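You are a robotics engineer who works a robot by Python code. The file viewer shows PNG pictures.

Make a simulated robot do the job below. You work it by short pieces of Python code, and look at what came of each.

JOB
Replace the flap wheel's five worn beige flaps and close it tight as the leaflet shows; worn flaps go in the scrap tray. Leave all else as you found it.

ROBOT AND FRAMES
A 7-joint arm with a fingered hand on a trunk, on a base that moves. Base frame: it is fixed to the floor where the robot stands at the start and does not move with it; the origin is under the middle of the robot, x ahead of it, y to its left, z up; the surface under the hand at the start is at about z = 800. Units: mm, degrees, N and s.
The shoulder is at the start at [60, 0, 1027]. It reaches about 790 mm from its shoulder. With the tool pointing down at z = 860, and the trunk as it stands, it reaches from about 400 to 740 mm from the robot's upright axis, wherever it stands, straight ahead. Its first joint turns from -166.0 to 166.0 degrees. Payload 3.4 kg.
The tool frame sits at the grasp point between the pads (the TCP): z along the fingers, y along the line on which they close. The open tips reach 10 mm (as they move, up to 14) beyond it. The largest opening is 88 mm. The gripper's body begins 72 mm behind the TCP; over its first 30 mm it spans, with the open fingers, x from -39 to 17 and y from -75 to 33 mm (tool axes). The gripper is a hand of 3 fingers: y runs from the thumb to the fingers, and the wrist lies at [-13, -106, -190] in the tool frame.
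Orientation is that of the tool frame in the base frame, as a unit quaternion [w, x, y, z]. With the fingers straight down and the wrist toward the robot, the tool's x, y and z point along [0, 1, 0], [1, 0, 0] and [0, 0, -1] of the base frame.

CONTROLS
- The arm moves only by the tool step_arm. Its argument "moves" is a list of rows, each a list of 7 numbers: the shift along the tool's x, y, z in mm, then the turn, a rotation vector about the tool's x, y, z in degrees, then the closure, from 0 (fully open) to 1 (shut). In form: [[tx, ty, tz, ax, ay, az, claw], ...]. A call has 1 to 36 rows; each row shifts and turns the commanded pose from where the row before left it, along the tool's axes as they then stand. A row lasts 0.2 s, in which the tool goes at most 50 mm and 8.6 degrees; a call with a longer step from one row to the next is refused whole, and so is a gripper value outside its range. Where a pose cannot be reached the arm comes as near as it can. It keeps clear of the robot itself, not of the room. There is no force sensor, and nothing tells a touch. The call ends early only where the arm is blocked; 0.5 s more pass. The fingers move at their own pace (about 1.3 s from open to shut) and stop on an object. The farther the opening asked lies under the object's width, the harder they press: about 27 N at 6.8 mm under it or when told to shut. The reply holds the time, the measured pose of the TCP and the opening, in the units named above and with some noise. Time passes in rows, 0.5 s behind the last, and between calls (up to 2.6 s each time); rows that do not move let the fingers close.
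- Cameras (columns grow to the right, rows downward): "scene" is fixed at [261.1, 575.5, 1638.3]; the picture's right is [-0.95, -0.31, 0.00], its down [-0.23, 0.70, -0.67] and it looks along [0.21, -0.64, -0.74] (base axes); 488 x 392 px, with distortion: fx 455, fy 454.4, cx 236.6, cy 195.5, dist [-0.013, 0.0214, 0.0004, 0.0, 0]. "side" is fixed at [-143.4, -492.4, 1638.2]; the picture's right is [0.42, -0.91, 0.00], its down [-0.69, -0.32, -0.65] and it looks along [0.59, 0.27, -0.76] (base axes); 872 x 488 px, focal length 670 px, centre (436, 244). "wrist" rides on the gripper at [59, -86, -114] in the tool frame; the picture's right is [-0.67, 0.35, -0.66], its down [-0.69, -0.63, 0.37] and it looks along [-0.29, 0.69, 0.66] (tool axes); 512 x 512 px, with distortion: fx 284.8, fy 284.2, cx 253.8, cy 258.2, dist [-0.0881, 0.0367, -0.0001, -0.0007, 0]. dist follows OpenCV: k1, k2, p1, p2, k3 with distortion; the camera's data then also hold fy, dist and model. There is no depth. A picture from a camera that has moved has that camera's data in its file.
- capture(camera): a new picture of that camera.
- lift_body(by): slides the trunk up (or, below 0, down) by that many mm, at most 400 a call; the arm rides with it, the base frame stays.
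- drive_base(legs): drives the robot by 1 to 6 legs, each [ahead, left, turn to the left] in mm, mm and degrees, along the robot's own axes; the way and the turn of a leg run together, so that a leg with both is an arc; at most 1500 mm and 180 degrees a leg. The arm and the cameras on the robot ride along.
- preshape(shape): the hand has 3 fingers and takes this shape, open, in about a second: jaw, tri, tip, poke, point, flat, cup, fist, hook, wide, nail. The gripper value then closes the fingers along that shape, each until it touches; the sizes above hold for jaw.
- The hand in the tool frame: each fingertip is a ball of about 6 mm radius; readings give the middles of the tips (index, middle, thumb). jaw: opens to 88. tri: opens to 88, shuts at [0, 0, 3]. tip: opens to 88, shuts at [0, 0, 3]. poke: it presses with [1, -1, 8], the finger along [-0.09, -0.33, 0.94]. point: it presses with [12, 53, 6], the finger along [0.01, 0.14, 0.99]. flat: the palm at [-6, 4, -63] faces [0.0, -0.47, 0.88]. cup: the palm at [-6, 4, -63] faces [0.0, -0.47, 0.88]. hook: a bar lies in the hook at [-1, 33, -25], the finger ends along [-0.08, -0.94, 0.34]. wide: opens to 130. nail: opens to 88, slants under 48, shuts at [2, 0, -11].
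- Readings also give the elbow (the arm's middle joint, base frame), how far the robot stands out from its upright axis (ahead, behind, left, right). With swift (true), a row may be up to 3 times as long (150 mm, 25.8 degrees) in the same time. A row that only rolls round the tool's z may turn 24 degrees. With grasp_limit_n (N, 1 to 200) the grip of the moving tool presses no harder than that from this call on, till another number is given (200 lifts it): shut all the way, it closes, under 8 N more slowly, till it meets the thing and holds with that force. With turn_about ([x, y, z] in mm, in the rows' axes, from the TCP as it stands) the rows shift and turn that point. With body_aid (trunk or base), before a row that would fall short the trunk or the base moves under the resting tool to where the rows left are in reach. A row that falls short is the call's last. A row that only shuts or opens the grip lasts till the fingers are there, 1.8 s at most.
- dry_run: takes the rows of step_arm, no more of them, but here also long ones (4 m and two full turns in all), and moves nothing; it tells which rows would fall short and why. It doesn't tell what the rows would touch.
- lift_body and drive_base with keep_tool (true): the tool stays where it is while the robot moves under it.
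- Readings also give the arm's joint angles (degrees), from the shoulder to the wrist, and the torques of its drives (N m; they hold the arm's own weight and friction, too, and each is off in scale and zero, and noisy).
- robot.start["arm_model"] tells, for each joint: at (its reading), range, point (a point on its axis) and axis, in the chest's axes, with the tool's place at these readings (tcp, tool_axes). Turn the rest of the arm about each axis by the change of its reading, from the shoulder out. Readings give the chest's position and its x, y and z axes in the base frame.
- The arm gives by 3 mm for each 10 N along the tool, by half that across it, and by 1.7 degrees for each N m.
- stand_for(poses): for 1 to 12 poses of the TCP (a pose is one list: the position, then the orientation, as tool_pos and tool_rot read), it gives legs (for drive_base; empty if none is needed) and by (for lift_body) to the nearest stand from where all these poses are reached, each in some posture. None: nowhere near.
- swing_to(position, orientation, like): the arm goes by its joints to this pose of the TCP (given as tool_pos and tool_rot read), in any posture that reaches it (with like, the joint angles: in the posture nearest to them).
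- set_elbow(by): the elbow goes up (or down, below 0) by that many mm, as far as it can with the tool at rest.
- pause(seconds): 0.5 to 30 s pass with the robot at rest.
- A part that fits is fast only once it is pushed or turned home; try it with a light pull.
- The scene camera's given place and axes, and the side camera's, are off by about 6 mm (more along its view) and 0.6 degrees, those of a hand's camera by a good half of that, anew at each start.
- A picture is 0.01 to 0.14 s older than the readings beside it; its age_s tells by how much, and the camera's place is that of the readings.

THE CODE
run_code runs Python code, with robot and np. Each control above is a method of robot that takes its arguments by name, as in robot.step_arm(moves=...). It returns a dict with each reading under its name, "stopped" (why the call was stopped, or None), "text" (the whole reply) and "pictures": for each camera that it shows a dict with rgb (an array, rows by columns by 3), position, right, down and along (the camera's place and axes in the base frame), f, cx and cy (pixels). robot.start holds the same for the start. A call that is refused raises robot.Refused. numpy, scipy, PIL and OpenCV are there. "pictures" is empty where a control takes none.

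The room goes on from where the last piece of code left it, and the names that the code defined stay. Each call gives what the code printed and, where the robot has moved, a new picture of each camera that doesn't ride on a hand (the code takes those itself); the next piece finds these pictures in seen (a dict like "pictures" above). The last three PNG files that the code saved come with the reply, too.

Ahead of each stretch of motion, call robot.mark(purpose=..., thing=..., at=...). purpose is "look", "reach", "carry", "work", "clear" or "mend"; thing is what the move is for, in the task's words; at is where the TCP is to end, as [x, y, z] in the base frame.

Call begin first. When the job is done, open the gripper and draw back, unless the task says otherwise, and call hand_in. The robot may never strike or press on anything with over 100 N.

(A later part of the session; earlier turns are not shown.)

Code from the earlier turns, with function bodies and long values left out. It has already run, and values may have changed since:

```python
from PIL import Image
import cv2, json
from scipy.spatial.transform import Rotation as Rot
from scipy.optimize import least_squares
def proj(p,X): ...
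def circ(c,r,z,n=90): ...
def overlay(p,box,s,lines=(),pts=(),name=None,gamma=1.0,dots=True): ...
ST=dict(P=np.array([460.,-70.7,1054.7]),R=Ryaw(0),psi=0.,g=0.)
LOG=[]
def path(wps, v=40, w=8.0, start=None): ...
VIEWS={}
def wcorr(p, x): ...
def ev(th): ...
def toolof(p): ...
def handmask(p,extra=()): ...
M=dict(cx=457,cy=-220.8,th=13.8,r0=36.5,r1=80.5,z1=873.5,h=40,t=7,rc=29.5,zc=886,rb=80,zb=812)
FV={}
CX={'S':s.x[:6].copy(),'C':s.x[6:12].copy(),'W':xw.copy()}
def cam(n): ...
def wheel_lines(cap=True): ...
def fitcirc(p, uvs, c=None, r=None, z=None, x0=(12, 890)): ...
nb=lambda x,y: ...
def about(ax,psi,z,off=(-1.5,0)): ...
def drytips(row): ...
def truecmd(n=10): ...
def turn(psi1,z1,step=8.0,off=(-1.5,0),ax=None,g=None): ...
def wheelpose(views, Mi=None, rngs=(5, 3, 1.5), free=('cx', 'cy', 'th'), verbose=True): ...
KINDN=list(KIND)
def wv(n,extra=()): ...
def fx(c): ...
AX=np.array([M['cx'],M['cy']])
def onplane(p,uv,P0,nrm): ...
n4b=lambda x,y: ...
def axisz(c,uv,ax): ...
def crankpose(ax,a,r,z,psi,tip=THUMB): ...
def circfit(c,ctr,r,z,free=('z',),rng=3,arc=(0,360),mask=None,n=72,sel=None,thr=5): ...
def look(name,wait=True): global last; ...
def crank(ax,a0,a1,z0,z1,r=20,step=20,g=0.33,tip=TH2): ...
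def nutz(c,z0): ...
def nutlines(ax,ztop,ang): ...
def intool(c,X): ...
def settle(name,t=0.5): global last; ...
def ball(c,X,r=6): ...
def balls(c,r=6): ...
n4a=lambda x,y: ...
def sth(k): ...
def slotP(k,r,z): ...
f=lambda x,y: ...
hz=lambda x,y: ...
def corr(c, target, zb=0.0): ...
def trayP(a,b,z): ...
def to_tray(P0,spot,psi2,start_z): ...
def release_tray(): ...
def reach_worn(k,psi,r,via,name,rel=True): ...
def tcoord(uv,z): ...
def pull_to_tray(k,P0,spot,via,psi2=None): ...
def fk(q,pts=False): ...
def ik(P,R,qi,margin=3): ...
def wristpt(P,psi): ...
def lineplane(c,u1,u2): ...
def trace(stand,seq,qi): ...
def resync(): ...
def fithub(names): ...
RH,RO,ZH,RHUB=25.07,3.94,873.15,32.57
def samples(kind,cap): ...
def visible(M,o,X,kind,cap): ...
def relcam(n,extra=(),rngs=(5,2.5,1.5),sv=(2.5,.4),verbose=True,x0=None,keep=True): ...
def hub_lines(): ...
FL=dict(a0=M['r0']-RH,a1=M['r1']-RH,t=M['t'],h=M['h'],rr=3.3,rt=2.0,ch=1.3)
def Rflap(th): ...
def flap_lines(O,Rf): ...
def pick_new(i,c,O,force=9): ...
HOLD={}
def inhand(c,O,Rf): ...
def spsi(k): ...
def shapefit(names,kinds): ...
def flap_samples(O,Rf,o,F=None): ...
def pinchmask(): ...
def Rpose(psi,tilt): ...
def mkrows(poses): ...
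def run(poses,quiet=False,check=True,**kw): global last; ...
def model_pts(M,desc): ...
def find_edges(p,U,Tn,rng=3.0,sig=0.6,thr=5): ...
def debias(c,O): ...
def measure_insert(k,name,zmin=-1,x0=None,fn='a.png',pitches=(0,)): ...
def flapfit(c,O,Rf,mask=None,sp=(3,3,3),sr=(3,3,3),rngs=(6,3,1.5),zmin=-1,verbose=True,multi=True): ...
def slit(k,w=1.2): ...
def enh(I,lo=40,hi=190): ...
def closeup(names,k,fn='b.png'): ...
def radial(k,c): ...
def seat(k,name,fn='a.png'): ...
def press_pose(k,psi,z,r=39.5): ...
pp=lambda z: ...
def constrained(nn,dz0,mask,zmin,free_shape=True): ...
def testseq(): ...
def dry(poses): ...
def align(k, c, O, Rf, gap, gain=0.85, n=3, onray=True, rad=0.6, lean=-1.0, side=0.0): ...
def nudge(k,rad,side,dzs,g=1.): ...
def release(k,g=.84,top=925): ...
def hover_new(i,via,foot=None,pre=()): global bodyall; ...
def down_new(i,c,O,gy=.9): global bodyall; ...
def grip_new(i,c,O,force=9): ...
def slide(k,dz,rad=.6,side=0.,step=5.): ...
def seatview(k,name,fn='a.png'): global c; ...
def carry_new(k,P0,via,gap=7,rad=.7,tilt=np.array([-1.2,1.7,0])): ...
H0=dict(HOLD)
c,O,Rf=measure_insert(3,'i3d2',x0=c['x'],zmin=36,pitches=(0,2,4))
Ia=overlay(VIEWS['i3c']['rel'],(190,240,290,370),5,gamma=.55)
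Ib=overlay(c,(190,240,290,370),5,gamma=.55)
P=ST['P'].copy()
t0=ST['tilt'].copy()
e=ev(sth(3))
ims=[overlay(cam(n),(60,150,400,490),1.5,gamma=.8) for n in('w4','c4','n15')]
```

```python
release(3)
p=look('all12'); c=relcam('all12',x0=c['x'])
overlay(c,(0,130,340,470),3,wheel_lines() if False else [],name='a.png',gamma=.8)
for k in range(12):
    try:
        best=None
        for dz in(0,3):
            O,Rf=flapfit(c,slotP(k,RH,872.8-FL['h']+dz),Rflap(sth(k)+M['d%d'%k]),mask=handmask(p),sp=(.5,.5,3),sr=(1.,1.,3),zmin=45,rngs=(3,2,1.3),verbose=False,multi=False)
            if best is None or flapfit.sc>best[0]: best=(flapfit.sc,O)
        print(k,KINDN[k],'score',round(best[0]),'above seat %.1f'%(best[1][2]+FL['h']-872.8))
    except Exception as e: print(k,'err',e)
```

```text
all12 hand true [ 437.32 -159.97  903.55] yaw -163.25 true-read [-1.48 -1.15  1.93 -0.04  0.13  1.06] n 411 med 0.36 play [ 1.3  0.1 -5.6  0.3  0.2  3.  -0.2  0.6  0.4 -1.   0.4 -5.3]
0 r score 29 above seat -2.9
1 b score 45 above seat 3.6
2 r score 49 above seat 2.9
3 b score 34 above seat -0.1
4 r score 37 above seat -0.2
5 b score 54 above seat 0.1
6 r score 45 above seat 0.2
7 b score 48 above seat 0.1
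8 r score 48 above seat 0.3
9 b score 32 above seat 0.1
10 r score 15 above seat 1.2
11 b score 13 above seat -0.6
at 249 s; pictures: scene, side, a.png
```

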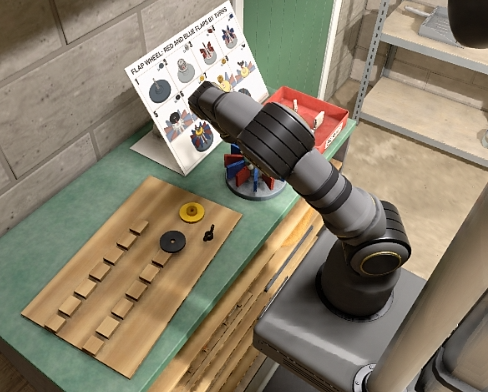

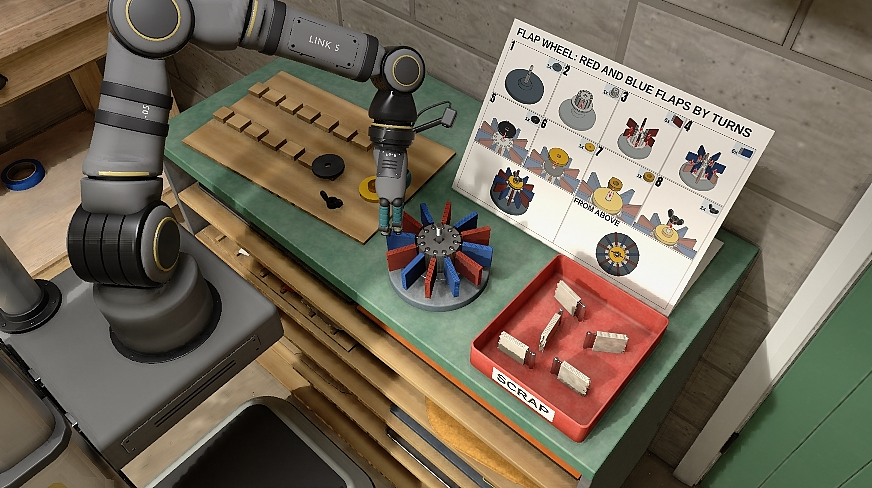

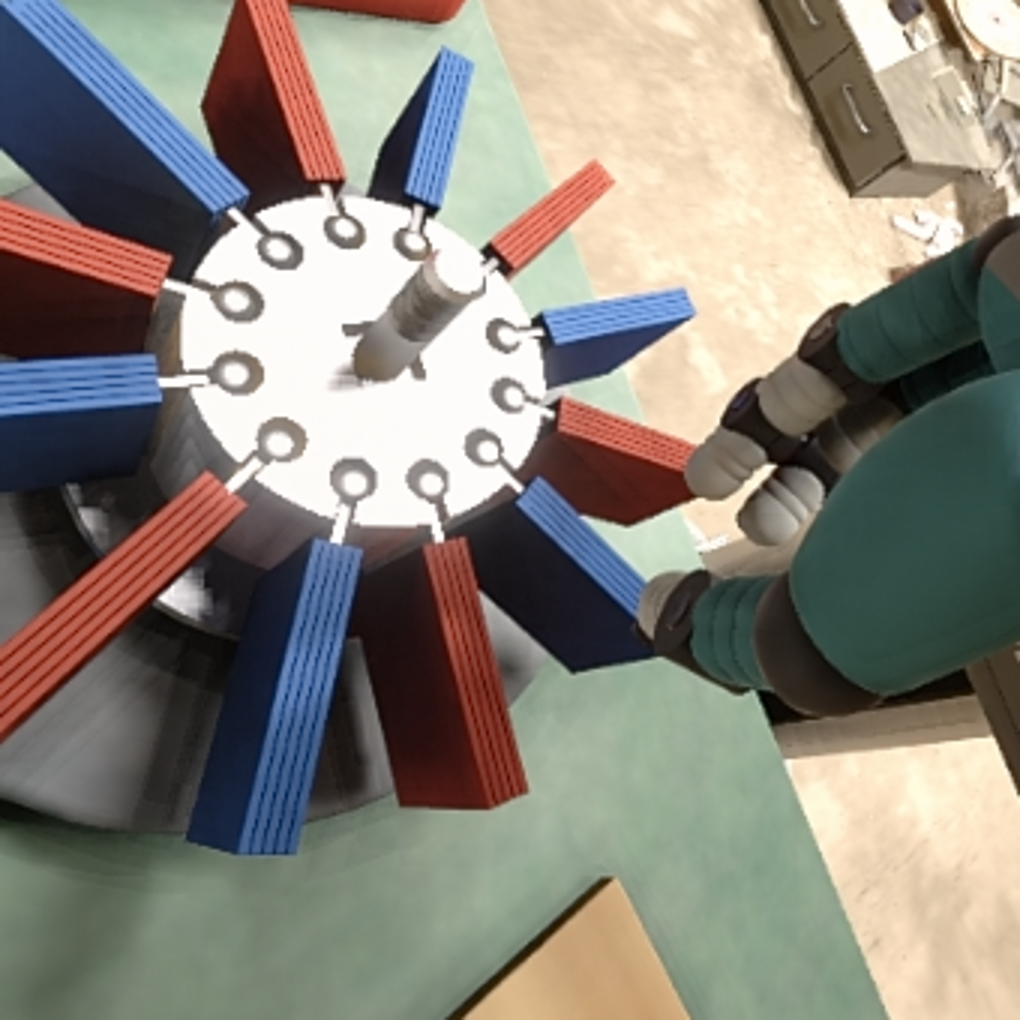

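```python
cw=cam('w4'); pw=VIEWS['w4']; mk=handmask(pw)
q=circfit(cw,(570,50),29.5,823.5,free=('x','y','r'),rng=5,mask=mk); qh=circfit(cw,(q['x'],q['y']),6,823.5,free=('x','y','r'),rng=3,mask=mk)
Ia=overlay(cw,(140,260,270,390),4,[circ((q['x'],q['y']),q['r'],823.5,60),circ((q['x'],q['y']),q['r'],818.5,60),circ((qh['x'],qh['y']),qh['r'],823.5,30)],gamma=.6)
cw=cam('c4'); mk=handmask(VIEWS['c4'])
q2=circfit(cw,(561,-53),30,814.5,free=('x','y','r'),rng=5,mask=mk); q3=circfit(cw,(q2['x'],q2['y']),12.7,822.3,free=('x','y','r'),rng=3,mask=mk)
Ib=overlay(cw,(130,255,260,385),4,[circ((q2['x'],q2['y']),q2['r'],814.5,60),circ((q2['x'],q2['y']),q2['r'],806.3,60),circ((q3['x'],q3['y']),q3['r'],822.3,40),circ((q3['x'],q3['y']),5.7,822.3,24)],gamma=.8)
Image.fromarray(np.hstack([Ia,Ib])).save('a.png')
ims=[overlay(cam(n),(140,230,340,430),2.6,gamma=.7) for n in('c1','c2','w1','w2')]
Image.fromarray(np.vstack([np.hstack(ims[:2]),np.hstack(ims[2:])])).save('b.png')
print({k:v for k,v in M.items()})
```

```text
{'x': 567.03, 'y': 49.51, 'r': 30.22, 'z': 823.5} n 45 med 0.78
{'x': 568.65, 'y': 49.17, 'r': 5.5, 'z': 823.5} n 72 med 0.15
{'x': 562.52, 'y': -47.88, 'r': 29.31, 'z': 814.5} n 51 med 0.22
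{'x': 562.2, 'y': -47.57, 'r': 12.92, 'z': 822.3} n 62 med 0.18
{'cx': 453.65, 'cy': -219.55, 'th': 14.14, 'r0': 36.74, 'r1': 81.39, 'z1': 872.8, 'h': 39.74, 't': 7.74, 'rc': np.float64(29.44127515446945), 'zc': np.float64(887.3093541190987), 'rb': 80, 'zb': 812, 'd0': np.float64(1.2547196909993412), 'd1': np.float64(0.07587153313325803), 'd2': np.float64(-5.624676313647001), 'd3': np.float64(0.2510917065586311), 'd4': np.float64(0.19390592040672475), 'd5': np.float64(2.995518255718271), 'd6': np.float64(-0.15681380752251697), 'd7': np.float64(0.5749894881856014), 'd8': np.float64(0.3959940407608718), 'd9': np.float64(-0.9656586181368485), 'd10': np.float64(0.37933024416528877), 'd11': np.float64(-5.25639624015679)}
at 249 s; pictures: a.png, b.png
```

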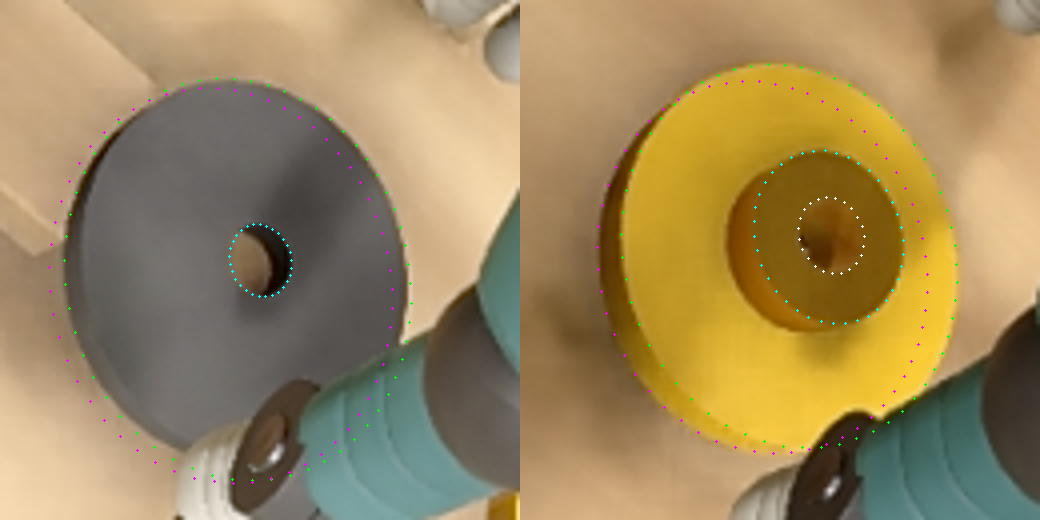

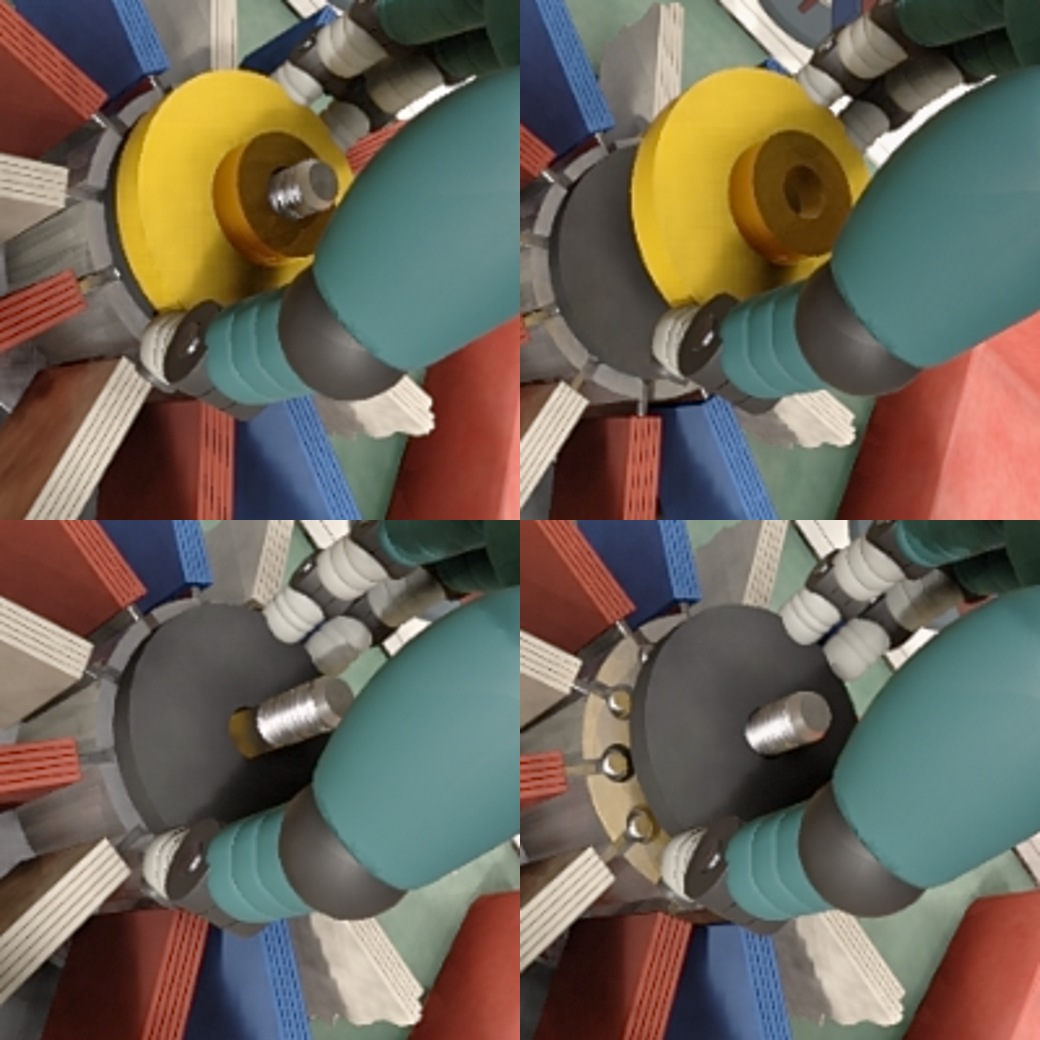

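```python
WP=np.array([568.65,49.2]); ODO=np.array([.3,-1.0,1.])
tg=about(WP,-10,857,(-2,0))-ODO*[1,1,0]
robot.mark(purpose='reach',thing='black washer',at=list(tg-[0,0,30]))
run(path([(np.array([446,-135,925.]),-150,.75),(np.array([520,-20,915.]),-75,.45),(tg+[-3,-5,20],-18,.22,30),(tg,-10,.2,16)],v=42))
p=look('wa'); c=cam('wa'); c['T'],c['R']=toolof(p); mk=handmask(p)
qh=circfit(c,WP,5.5,823.5,free=('x','y'),rng=4,mask=mk); qh=circfit(c,(qh['x'],qh['y']),5.5,823.5,free=('x','y','r'),rng=2,mask=mk)
print(intool(c,np.array([qh['x'],qh['y'],823.5])))
overlay(c,(120,230,300,410),5.5,[circ((qh['x'],qh['y']),29.4,823.5,60),circ((qh['x'],qh['y']),29.4,818.5,60),circ((qh['x'],qh['y']),qh['r'],823.5,30)]+balls(c),gamma=.6,name='a.png')
```

```text
t 253.3 pos [568.4  51.5 856.2] err [-0.3  -0.67 -0.8 ] rot err [ 0.07 -0.09  0.02] psi -10.0 w 69.1 stopped None
  tips [[5.8, 40.4, 3.9], [-9.4, 41.1, 3.9], [-0.2, -42.0, 1.7]] q [-47.4, 11.8, -33.7, 134.3, -42.7, -1.3, 52.3] tau [0.36, -8.12, -0.65, -2.87, -0.03, -0.41, 0.12]
{'x': 568.99, 'y': 49.88, 'r': 5.5, 'z': 823.5} n 70 med 0.48
{'x': 569.01, 'y': 49.9, 'r': 5.6, 'z': 823.5} n 69 med 0.23
[-2.46 -0.62 32.61]
at 253 s; pictures: scene, side, a.png
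```

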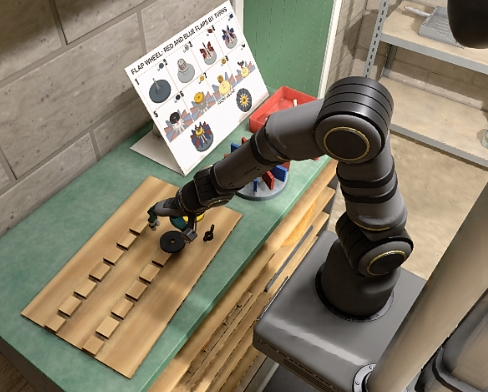

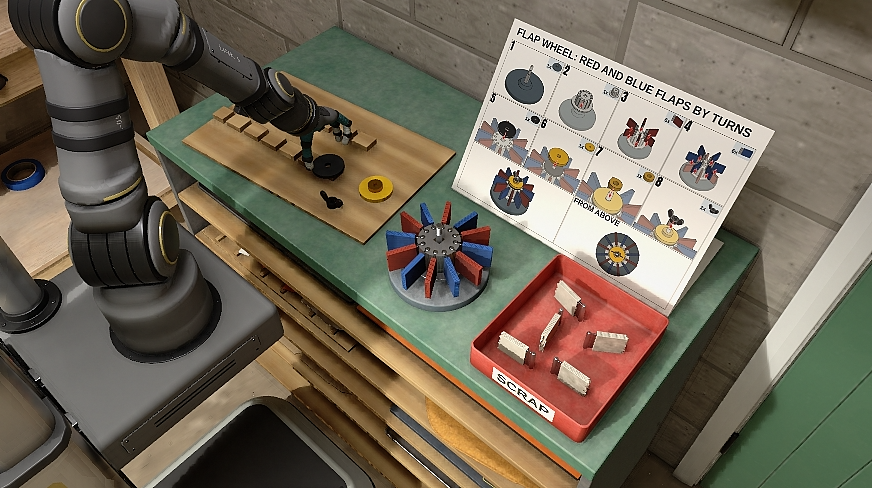

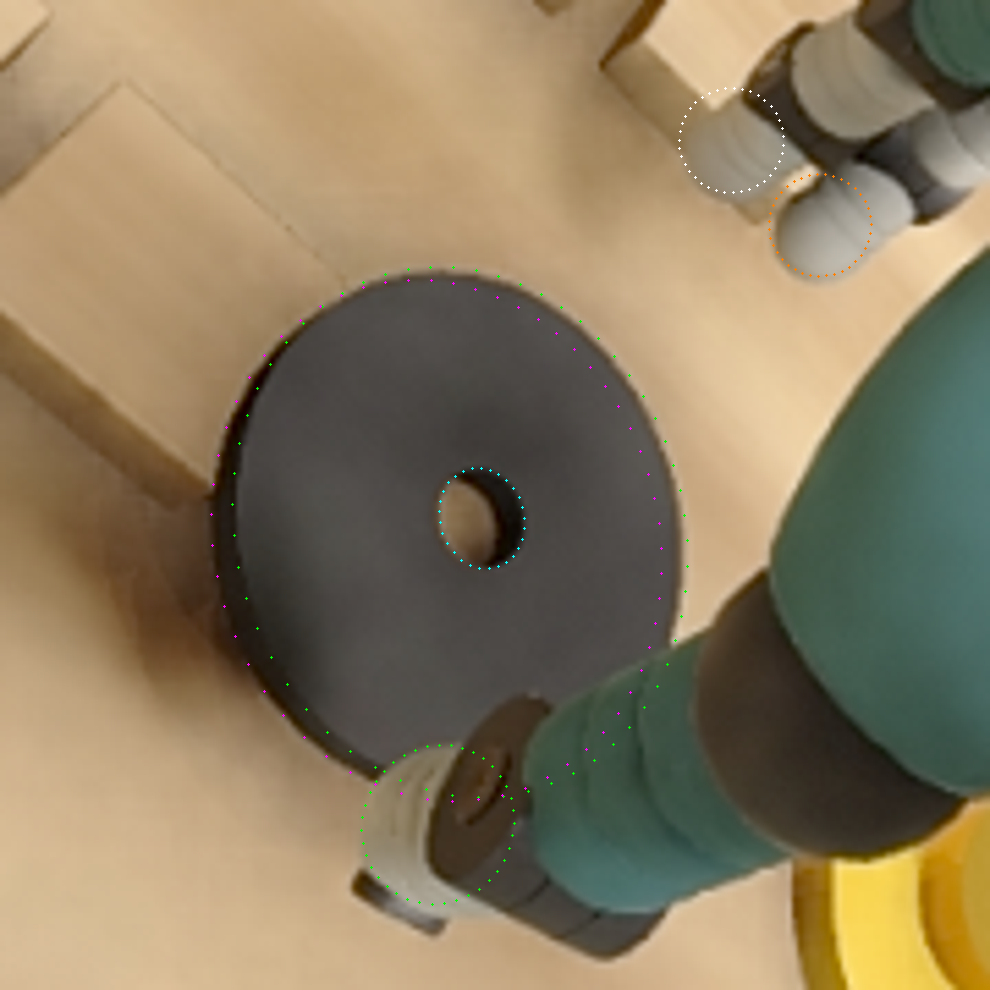

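```python
WP=np.array([qh['x'],qh['y']])
P=ST['P']+ST['R']@np.array([-.3,0,0]); z0=P[2]
run([(np.r_[P[:2],z],-10,.2) for z in(849,839,831,827.3,826.8)]+[(np.r_[P[:2],826.8],-10,1.)],grasp_limit_n=6)
def disc(name,r,hole,top0,th,xy0=(-2,0),fn='a.png',rel=False,extra=()):
    # pose of a held disc in the tool frame from its top rim and hole
    p=look(name); c=cam(name); c['T'],c['R']=toolof(p); return p,c
p=look('wb'); c=cam('wb'); c['T'],c['R']=toolof(p); mk=handmask(p)
qh=circfit(c,WP,5.55,823.5,free=('x','y'),rng=4); 
print(intool(c,np.array([qh['x'],qh['y'],823.5])))
overlay(c,(150,230,330,410),5.5,[circ((qh['x'],qh['y']),29.1,823.5,60),circ((qh['x'],qh['y']),29.1,818.3,60),circ((qh['x'],qh['y']),qh['r'],823.5,30)]+balls(c),gamma=.6,name='a.png')
```

```text
t 255.9 pos [568.5  52.3 827.1] err [-0.15  0.43  0.3 ] rot err [ 0.07 -0.09  0.02] psi -10 w 50.9 stopped None
  tips [[5.1, 32.1, 3.9], [-9.3, 33.7, 3.5], [-0.5, -30.8, 2.9]] q [-53.4, 20.2, -40.0, 134.4, -37.5, -8.9, 51.5] tau [-0.33, -7.65, -1.74, -2.7, 0.15, -0.42, 0.06]
{'x': 569.47, 'y': 49.43, 'r': 5.55, 'z': 823.5} n 68 med 0.24
[-2.56  0.42  2.69]
at 256 s; pictures: scene, side, a.png
```

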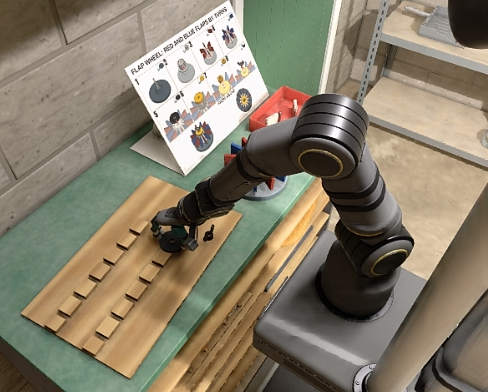

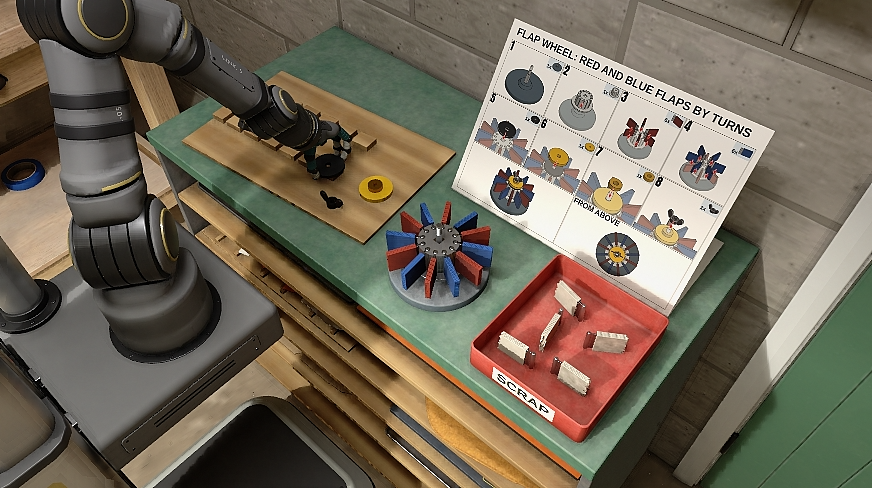

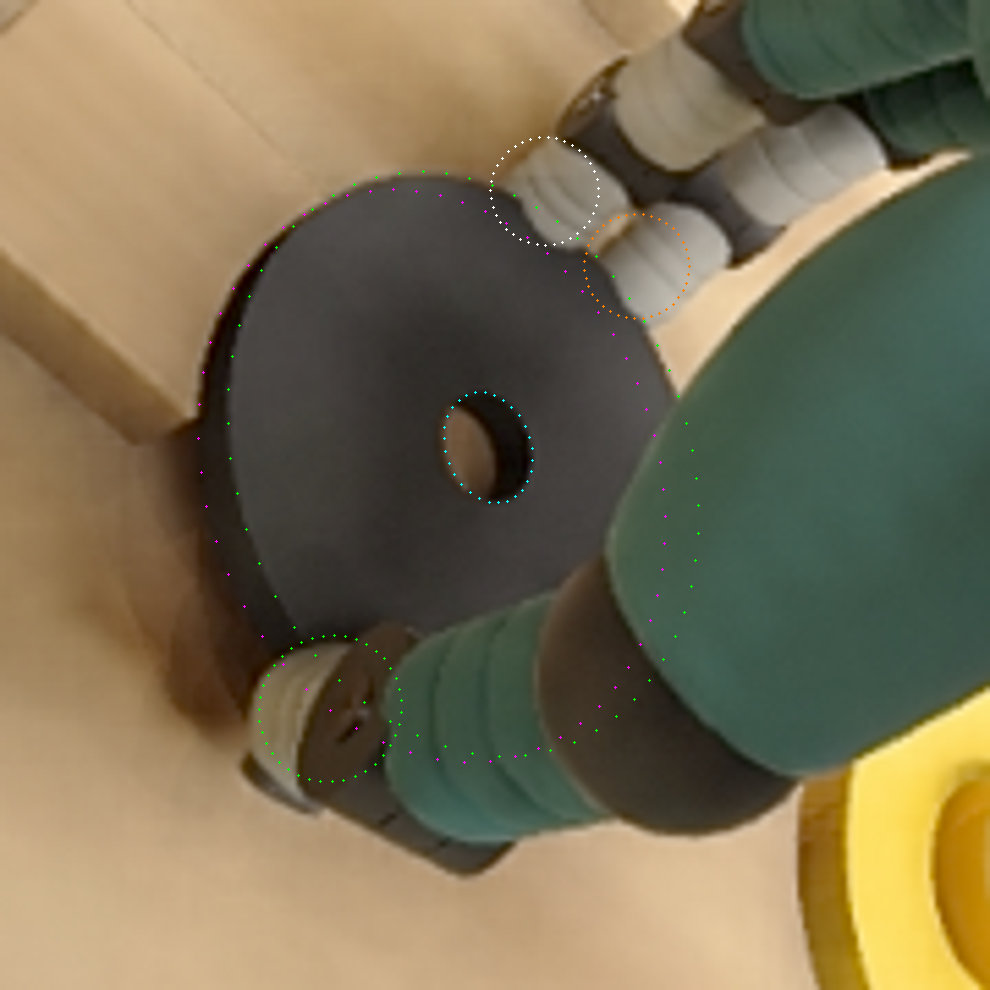

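```python
HW=intool(c,np.array([qh['x'],qh['y'],823.5]))
ims=[]; rays=[]
for n in('i0a','i0b','i9a','i9b','i5a','i5b','i3a','all12'):
    cc=VIEWS[n]['rel']
    q=circfit(cc,AX,3.9,905.6,free=('x','y','r'),rng=2,thr=2)
    u=proj(cc,np.array([[AX[0],AX[1],903]]))[0].astype(int)
    ims.append(overlay(cc,(u[0]-16,u[1]-16,u[0]+16,u[1]+16),8,[circ((q['x'],q['y']),q['r'],905.6,24),circ(AX,4.9,904.4,24),circ(AX,4.9,895,24)],gamma=1))
Image.fromarray(np.vstack([np.hstack(ims[:4]),np.hstack(ims[4:])])).save('a.png')
```

```text
{'x': 454.0, 'y': -219.34, 'r': 4.33, 'z': 905.6} n 58 med 0.67
{'x': 453.8, 'y': -219.39, 'r': 4.21, 'z': 905.6} n 52 med 0.61
{'x': 453.64, 'y': -219.75, 'r': 3.9, 'z': 905.6} n 70 med 0.31
{'x': 453.66, 'y': -219.85, 'r': 3.89, 'z': 905.6} n 72 med 0.18
{'x': 453.61, 'y': -220.03, 'r': 3.95, 'z': 905.6} n 70 med 0.32
{'x': 453.52, 'y': -220.02, 'r': 3.94, 'z': 905.6} n 58 med 0.26
{'x': 453.38, 'y': -219.76, 'r': 3.92, 'z': 905.6} n 60 med 0.33
{'x': 453.41, 'y': -219.69, 'r': 3.86, 'z': 905.6} n 54 med 0.27
at 256 s; pictures: a.png
```

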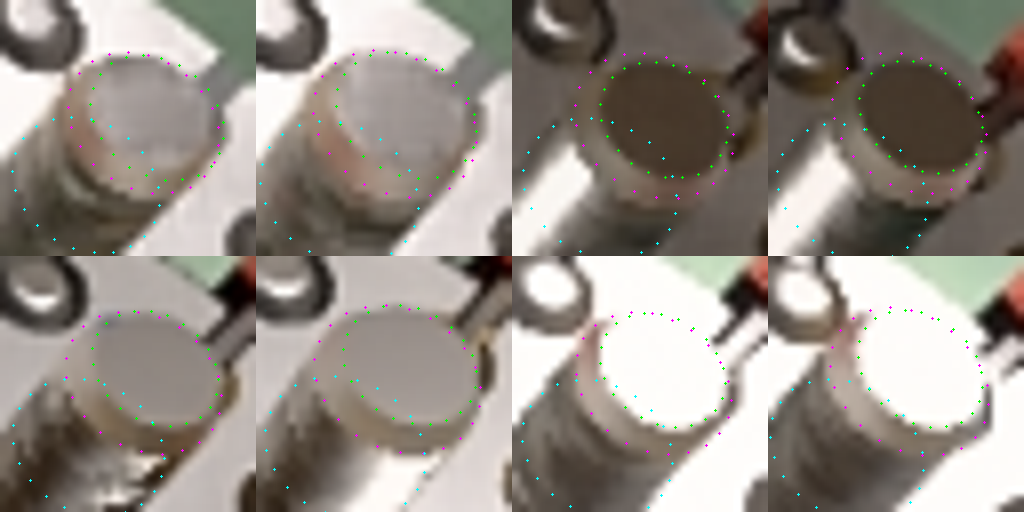

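```python
SX=np.array([453.6,-219.8]); P0=ST['P'].copy(); ODO=np.array([.3,-1.0,1.])
tg=about(SX,-10,919,HW[:2])-ODO
robot.mark(purpose='carry',thing='black washer',at=[tg[0],tg[1],882.])
up=[(P0+[0,0,z],-10,1.) for z in(4,12,26)]
run(up+path([(np.array([552,15,905.]),-10,1),(np.array([480,-160,940.]),-10,1),(tg+[1,2,14],-10,1,22),(tg,-10,1,9)],start=up[-1],v=38))
def discfit(c,ctr,R,parts,mask,sp=(2,2,1.5),sr=3,rngs=(4,2.2,1.3),verbose=True,thr=3):
    # parts: (radius, height below the top, kind) ; kind 'all' or 'near' (only the side facing the camera)
    o=np.array(c['position']); x=np.zeros(5)
    pose=lambda x:(ctr+x[:3],Rot.from_rotvec(np.radians([x[3],x[4],0])).as_matrix()@R)
    for rg in rngs:
        C1,R1=pose(x); oc=R1.T@(o-C1); ph=np.arctan2(oc[1],oc[0]); A=[];B=[]
        for r,dz,kind in parts:
            n=int(20+2*r); a={'all':np.linspace(0,2*np.pi,n,endpoint=False),'near':ph+np.linspace(-1.1,1.1,n//2),'far':ph+np.pi+np.linspace(-.8,.8,n//3)}[kind]
            A+=list(np.stack([r*np.cos(a),r*np.sin(a),a*0-dz],1)); B+=list(np.stack([r*np.cos(a+.01),r*np.sin(a+.01),a*0-dz],1))
        A=np.array(A);B=np.array(B); U=proj(c,C1+A@R1.T); Tn=proj(c,C1+B@R1.T)-U; Tn/=np.linalg.norm(Tn,axis=1)[:,None]
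        ok=mask[np.clip(U[:,1].astype(int),0,511),np.clip(U[:,0].astype(int),0,511)]==0
        E,N,g,st=find_edges(c,U[ok],Tn[ok],rg,thr=thr); A=A[ok][g];E=E[g];N=N[g]
        def res(x):
            C1,R1=pose(x); e=((proj(c,C1+A@R1.T)-E)*N).sum(1); return np.r_[np.sign(e)*np.sqrt(np.log1p((e/(.27*rg))**2))*.7,x[:3]/sp,x[3:]/sr]
        so=least_squares(res,x,max_nfev=20); x=so.x
    C1,R1=pose(x)
    if verbose: print('disc top',C1,'in tool',intool(c,C1),'tilt',np.degrees(R1[:2,2]),'n',len(A),'med',np.median(np.abs(so.fun[:-5])/.7).round(2))
    return C1,R1
def ring(C,R,r,dz,n=60): a=np.linspace(0,2*np.pi,n,endpoint=False); return C+np.stack([r*np.cos(a),r*np.sin(a),a*0-dz],1)@R.T
def fmask(c,r=9):
    m=np.zeros((512,512),np.uint8)
    for t in c['read']['fingertips']:
        U=proj(c,ball(c,c['T']+c['R']@np.array(t),r)); cv2.fillConvexPoly(m,cv2.convexHull(U.astype(np.int32)),1)
    cv2.fillPoly(m,[np.array([(200,345),(225,338),(245,333),(258,322),(268,298),(290,272),(330,250),(512,200),(512,512),(260,400),(195,385)],np.int32)],1)
    return m
WPARTS=[(29.1,0,'all'),(29.1,5.3,'near'),(5.55,0,'all')]
def held_disc(name,H,parts,fn='a.png',rmax=31,x0=None,sp=(2,2,1)):
    p=look(name); c0=wcorr(p,CX['W']); T,R=toolof(p); C=T+R@H
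    hull=cv2.convexHull(proj(c0,np.vstack([ring(C,np.eye(3),rmax,-1),ring(C,np.eye(3),rmax,10)])).astype(np.int32)).reshape(-1,2)
    c=relcam(name,extra=[hull],x0=x0); C1,R1=discfit(c,c['T']+c['R']@H,np.eye(3),parts,fmask(c),sp=sp)
    overlay(c,(150,230,330,410),5.5,[ring(C1,R1,r,dz,int(20+2*r)) for r,dz,_ in parts]+[circ(SX,3.9,905.6,24)],gamma=.6,name=fn)
    print('top centre - stud tip',(C1-np.r_[SX,905.6]).round(2)); return c,C1,R1
cb=cam('wb'); cb['T'],cb['R']=toolof(VIEWS['wb']); discfit(cb,cb['T']+cb['R']@HW,np.eye(3),WPARTS,fmask(cb),sp=(2,2,1))
c,C1,R1=held_disc('wc',HW,WPARTS)
```

```text
t 259.5 pos [ 454.1 -217.3  918.9] err [ 0.76 -1.1   0.9 ] rot err [-0.16  0.01  0.1 ] psi -10.0 w 51.4 stopped None
  tips [[5.7, 30.8, 4.2], [-9.3, 32.6, 3.9], [-0.5, -30.8, 2.9]] q [12.7, 8.8, -30.0, 122.2, 57.1, 37.9, -91.4] tau [-0.36, -8.8, -0.49, -3.49, 0.26, -0.07, 0.14]
disc top [569.29  49.6  823.74] in tool [-2.43  0.21  2.45] tilt [ 0.67 -0.39] n 69 med 0.44
wc hand true [ 453.69 -217.33  918.16] yaw -8.93 true-read [ 0.3  -0.9  -0.23  0.03 -0.03  0.87] n 331 med 0.4 play [ 1.2  0.7 -4.7  0.6  0.2  2.6 -1.  -0.6 -0.6 -1.   0.4 -5.3]
disc top [ 453.79 -219.78  915.41] in tool [-2.4   0.49  2.77] tilt [ 0.76 -0.86] n 74 med 0.63
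top centre - stud tip [0.19 0.02 9.81]
at 260 s; pictures: scene, side, a.png
```

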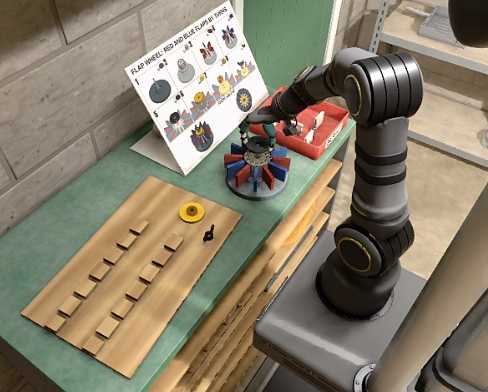

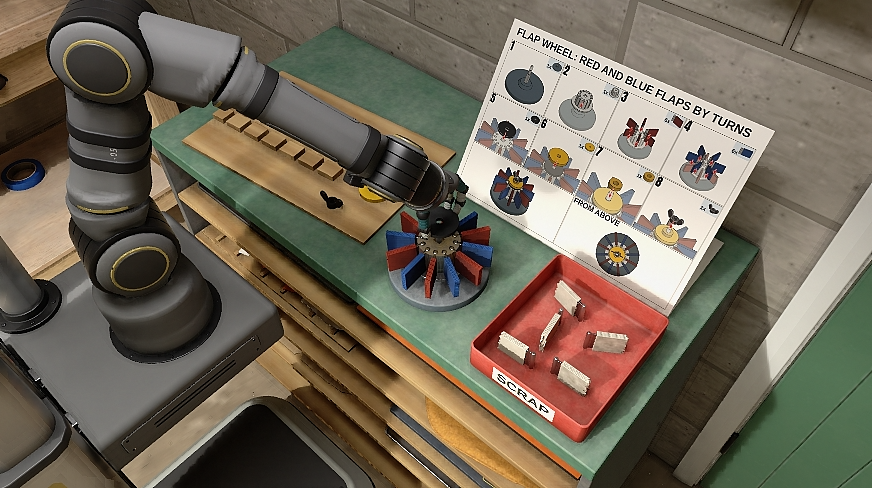

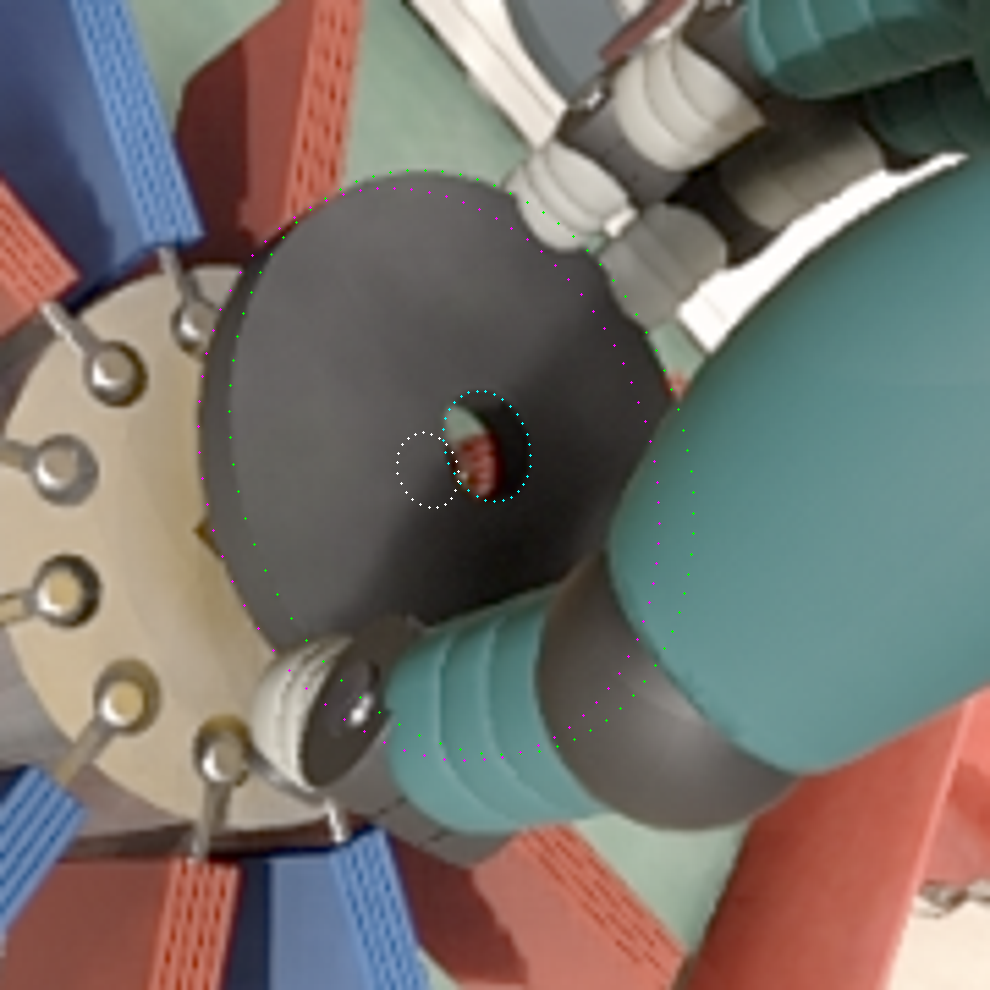

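```python
P=ST['P'].copy()
run([(P+[0,0,dz],-10,1.) for dz in(-2.5,-5,-7.5,-10)])
c,C1,R1=held_disc('wd',HW,WPARTS[:2],x0=c['x'])
```

```text
t 260.7 pos [ 453.3 -217.6  907.1] err [-0.04 -1.4  -0.9 ] rot err [-0.16  0.01  0.18] psi -10 w 51.4 stopped None
  tips [[5.7, 30.8, 4.2], [-9.3, 32.6, 3.9], [-0.5, -30.8, 2.9]] q [13.4, 10.3, -29.4, 122.8, 60.0, 37.3, -94.6] tau [0.44, -8.06, -0.72, -3.94, 0.26, 0.13, 0.11]
wd hand true [ 453.18 -217.15  908.06] yaw -8.94 true-read [-0.74 -0.01  0.47  0.05  0.01  0.81] n 316 med 0.43 play [ 1.1  0.6 -4.9  0.5  0.2  2.4 -1.3 -0.8 -0.7 -1.   0.4 -5.3]
disc top [ 452.69 -219.41  905.38] in tool [-2.3  -0.13  2.69] tilt [ 0.79 -2.53] n 48 med 0.47
top centre - stud tip [-0.91  0.39 -0.22]
at 261 s; pictures: scene, side, a.png
```

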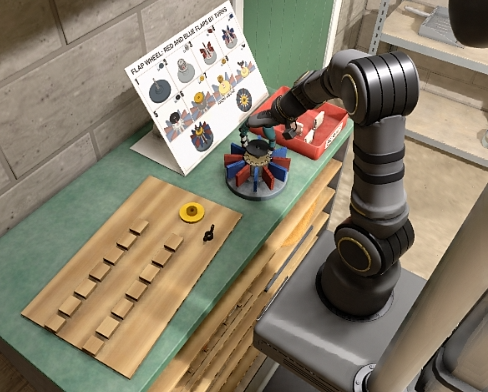

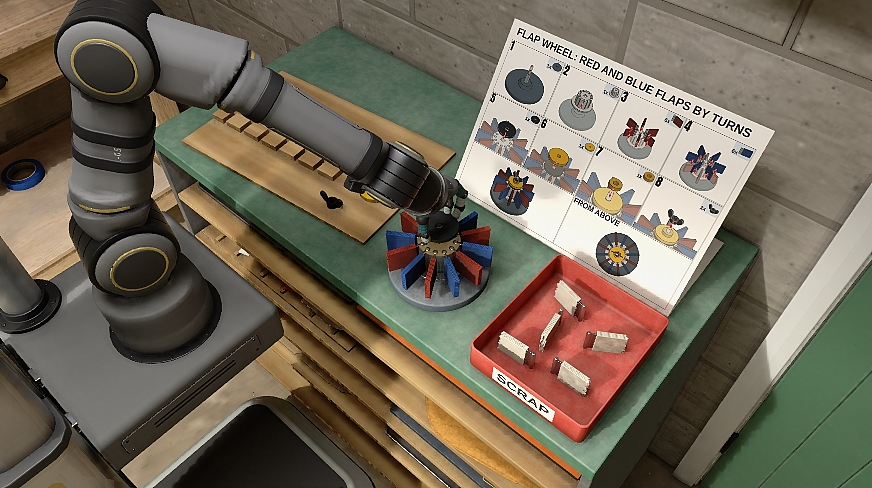

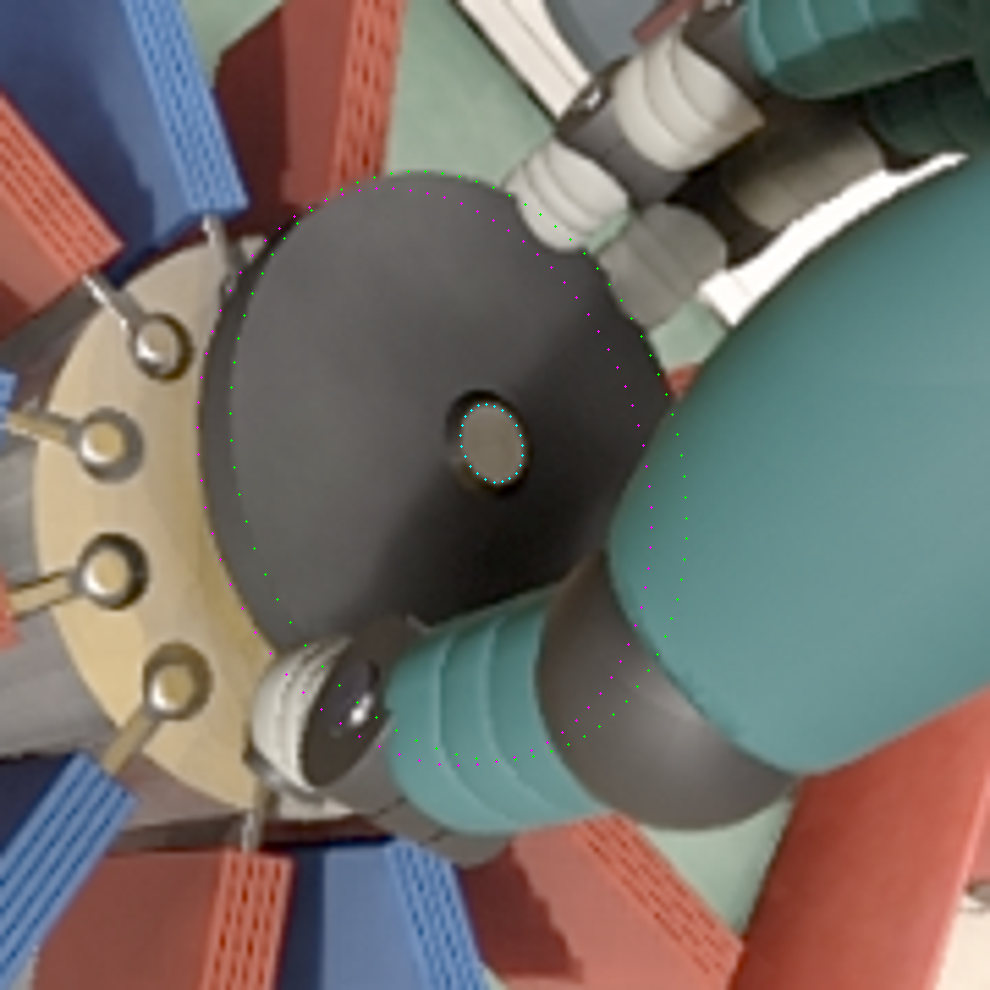

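```python
P=ST['P']+[.3,-.1,0]
run([(np.r_[P[:2],z],-10,1.) for z in(903,896,890,885.5,883.2)])
p=look('we'); overlay(cam('we'),(150,230,330,410),5.5,gamma=.6,name='b.png')
robot.mark(purpose='clear',thing='black washer',at=[P[0],P[1],925.])
run([(np.r_[P[:2],883.2],-10,.2),(np.r_[P[:2],888],-10,.18),(np.r_[P[:2],902],-10,.15),(np.r_[P[:2],922],-10,.15)])
p=look('wf'); c=relcam('wf',extra=[cv2.convexHull(proj(cam('wf'),circ(SX,31,878,24)).astype(np.int32)).reshape(-1,2)],x0=c['x'])
C1,R1=discfit(c,np.r_[SX,878.5],np.eye(3),WPARTS[:2],fmask(c),sp=(.7,.7,2))
overlay(c,(100,230,300,430),5,[ring(C1,R1,r,dz,70) for r,dz,_ in WPARTS[:2]]+[circ(SX,3.9,905.6,24)],gamma=.6,name='a.png')
```

```text
t 262.2 pos [ 454.7 -217.2  884.4] err [ 1.06 -0.9   1.2 ] rot err [-0.18 -0.15  0.18] psi -10 w 51.2 stopped None
  tips [[5.7, 30.8, 4.2], [-9.3, 32.6, 3.9], [-0.5, -30.8, 2.9]] q [15.2, 14.1, -27.7, 123.6, 67.0, 36.2, -101.8] tau [0.52, -7.07, -0.63, -2.99, 0.25, -0.24, 0.0]
t 264.5 pos [ 454.7 -217.8  921.5] err [ 1.06 -1.5  -0.5 ] rot err [-0.16  0.01  0.18] psi -10 w 76.4 stopped None
  tips [[4.9, 43.4, 3.3], [-9.0, 44.2, 3.1], [-0.8, -44.7, 2.6]] q [12.9, 8.6, -29.7, 121.6, 56.1, 38.2, -90.4] tau [-0.01, -7.64, -0.49, -3.82, 0.38, 0.0, 0.02]
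wf hand true [ 455.27 -218.44  921.84] yaw -9.86 true-read [ 1.23 -1.12  0.91  0.11 -0.04  0.02] n 315 med 0.37 play [ 1.2  0.5 -4.9  0.4  0.1  1.2 -1.  -0.5 -0.2 -1.   0.1 -3. ]
disc top [ 454.23 -219.77  880.72] in tool [-1.48 -0.76 41.12] tilt [ 0.63 -1.08] n 80 med 0.6
at 265 s; pictures: scene, side, b.png, a.png
```

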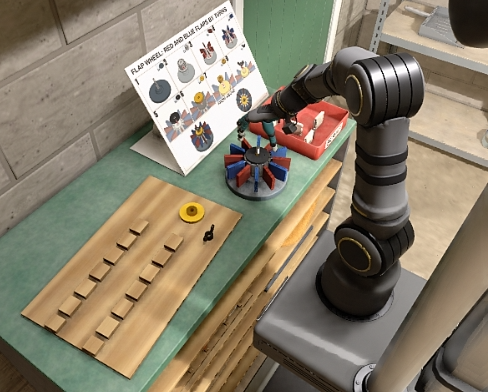

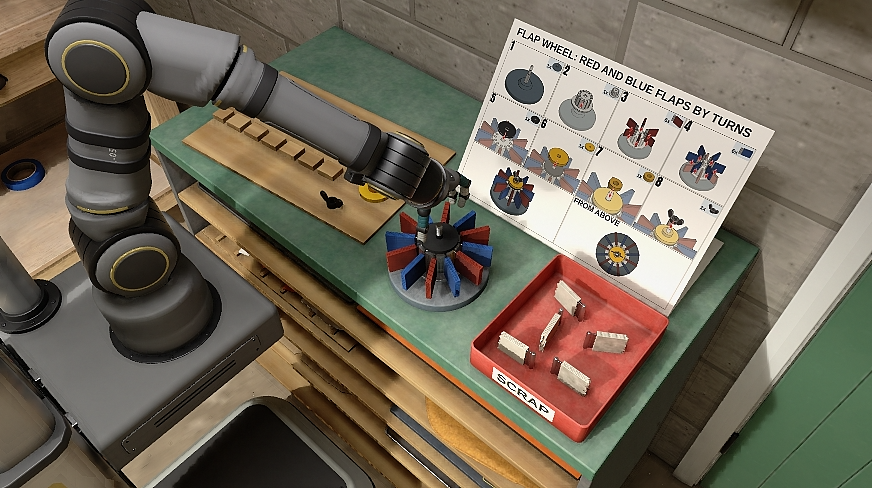

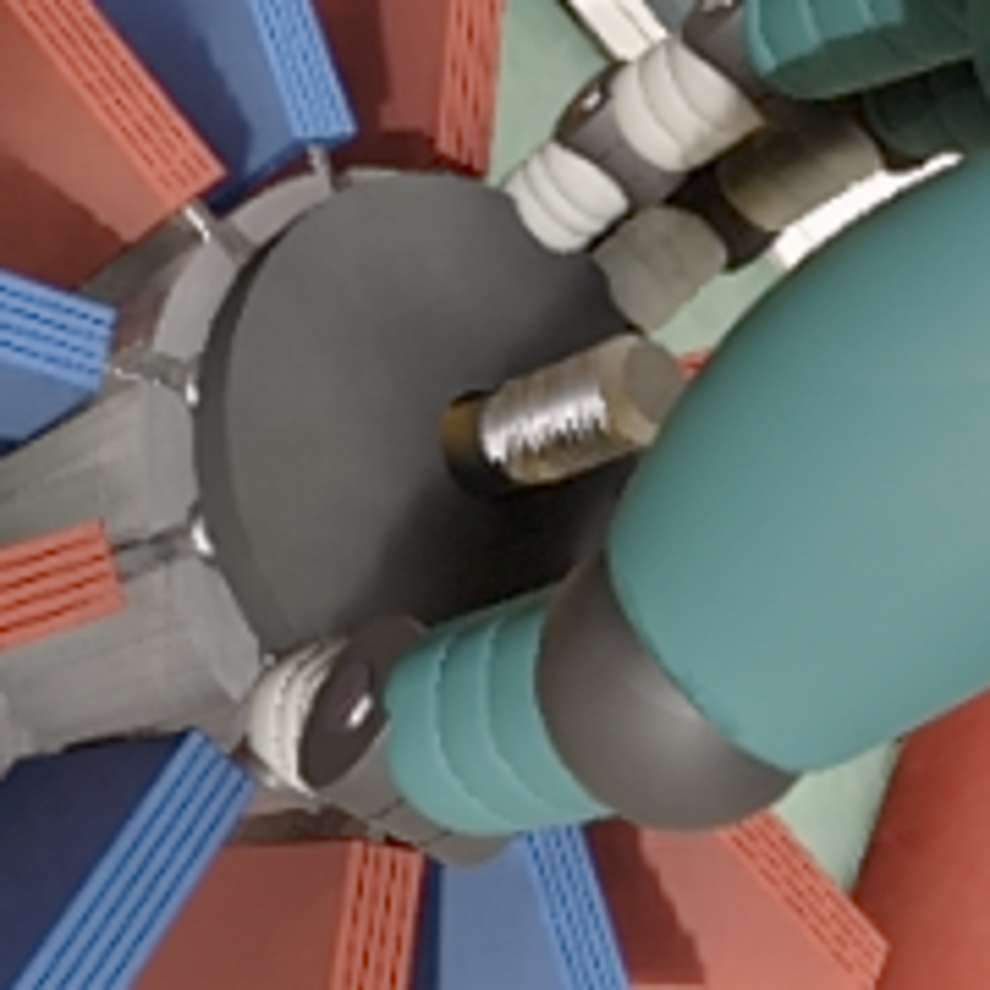

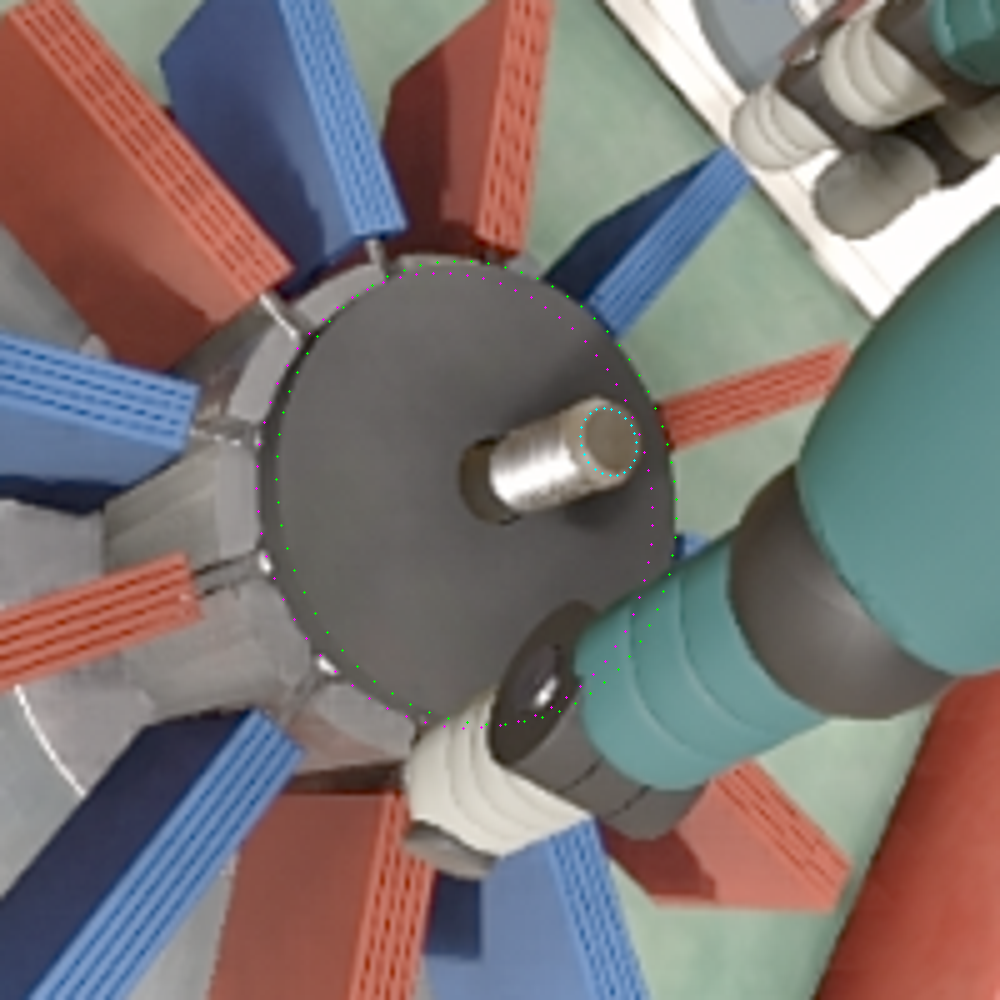

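```python
for n in('c2','w0','w1','we'):
    pp=VIEWS[n]; print(n,'rel' in pp, pp['read']['tool_pos'])
c0=VIEWS['w0'].get('rel') or cam('w0')
if 'T' not in c0: c0['T'],c0['R']=toolof(VIEWS['w0'])
C0,R0=discfit(c0,np.r_[SX,878.5],np.eye(3),WPARTS[:2],fmask(c0),sp=(.7,.7,2))
def rect(c,z=876,half=42,s=12):
    g=np.arange(-half,half,1/s); X,Y=np.meshgrid(g,-g); Pw=np.stack([SX[0]+X.ravel(),SX[1]+Y.ravel(),np.full(X.size,z)],1)
    U=proj(c,Pw).astype(np.float32); im=255*(np.clip(c['rgb'],0,255)/255)**.6
    return cv2.remap(im.astype(np.float32),U[:,0].reshape(X.shape),U[:,1].reshape(X.shape),cv2.INTER_CUBIC).clip(0,255).astype(np.uint8)
Ia=overlay(c0,(140,250,260,400),4.3,[ring(C0,R0,r,dz,70) for r,dz,_ in WPARTS[:2]],gamma=.55)
Ib=overlay(c,(130,255,250,405),4.3,[ring(C1,R1,r,dz,70) for r,dz,_ in WPARTS[:2]],gamma=.55)
Image.fromarray(np.hstack([Ia,Ib])).save('a.png')
Image.fromarray(np.hstack([rect(c0,ZH,42,7),rect(c,ZH,42,7)])).save('b.png')
```

```text
c2 True [453.1, -217.3, 925.1]
w0 True [453.4, -218.0, 897.3]
w1 True [453.0, -217.2, 883.4]
we False [454.7, -217.2, 884.4]
disc top [ 453.54 -219.37  880.91] in tool [-1.93 -0.68 14.36] tilt [1.65 0.24] n 73 med 0.51
at 265 s; pictures: a.png, b.png
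```

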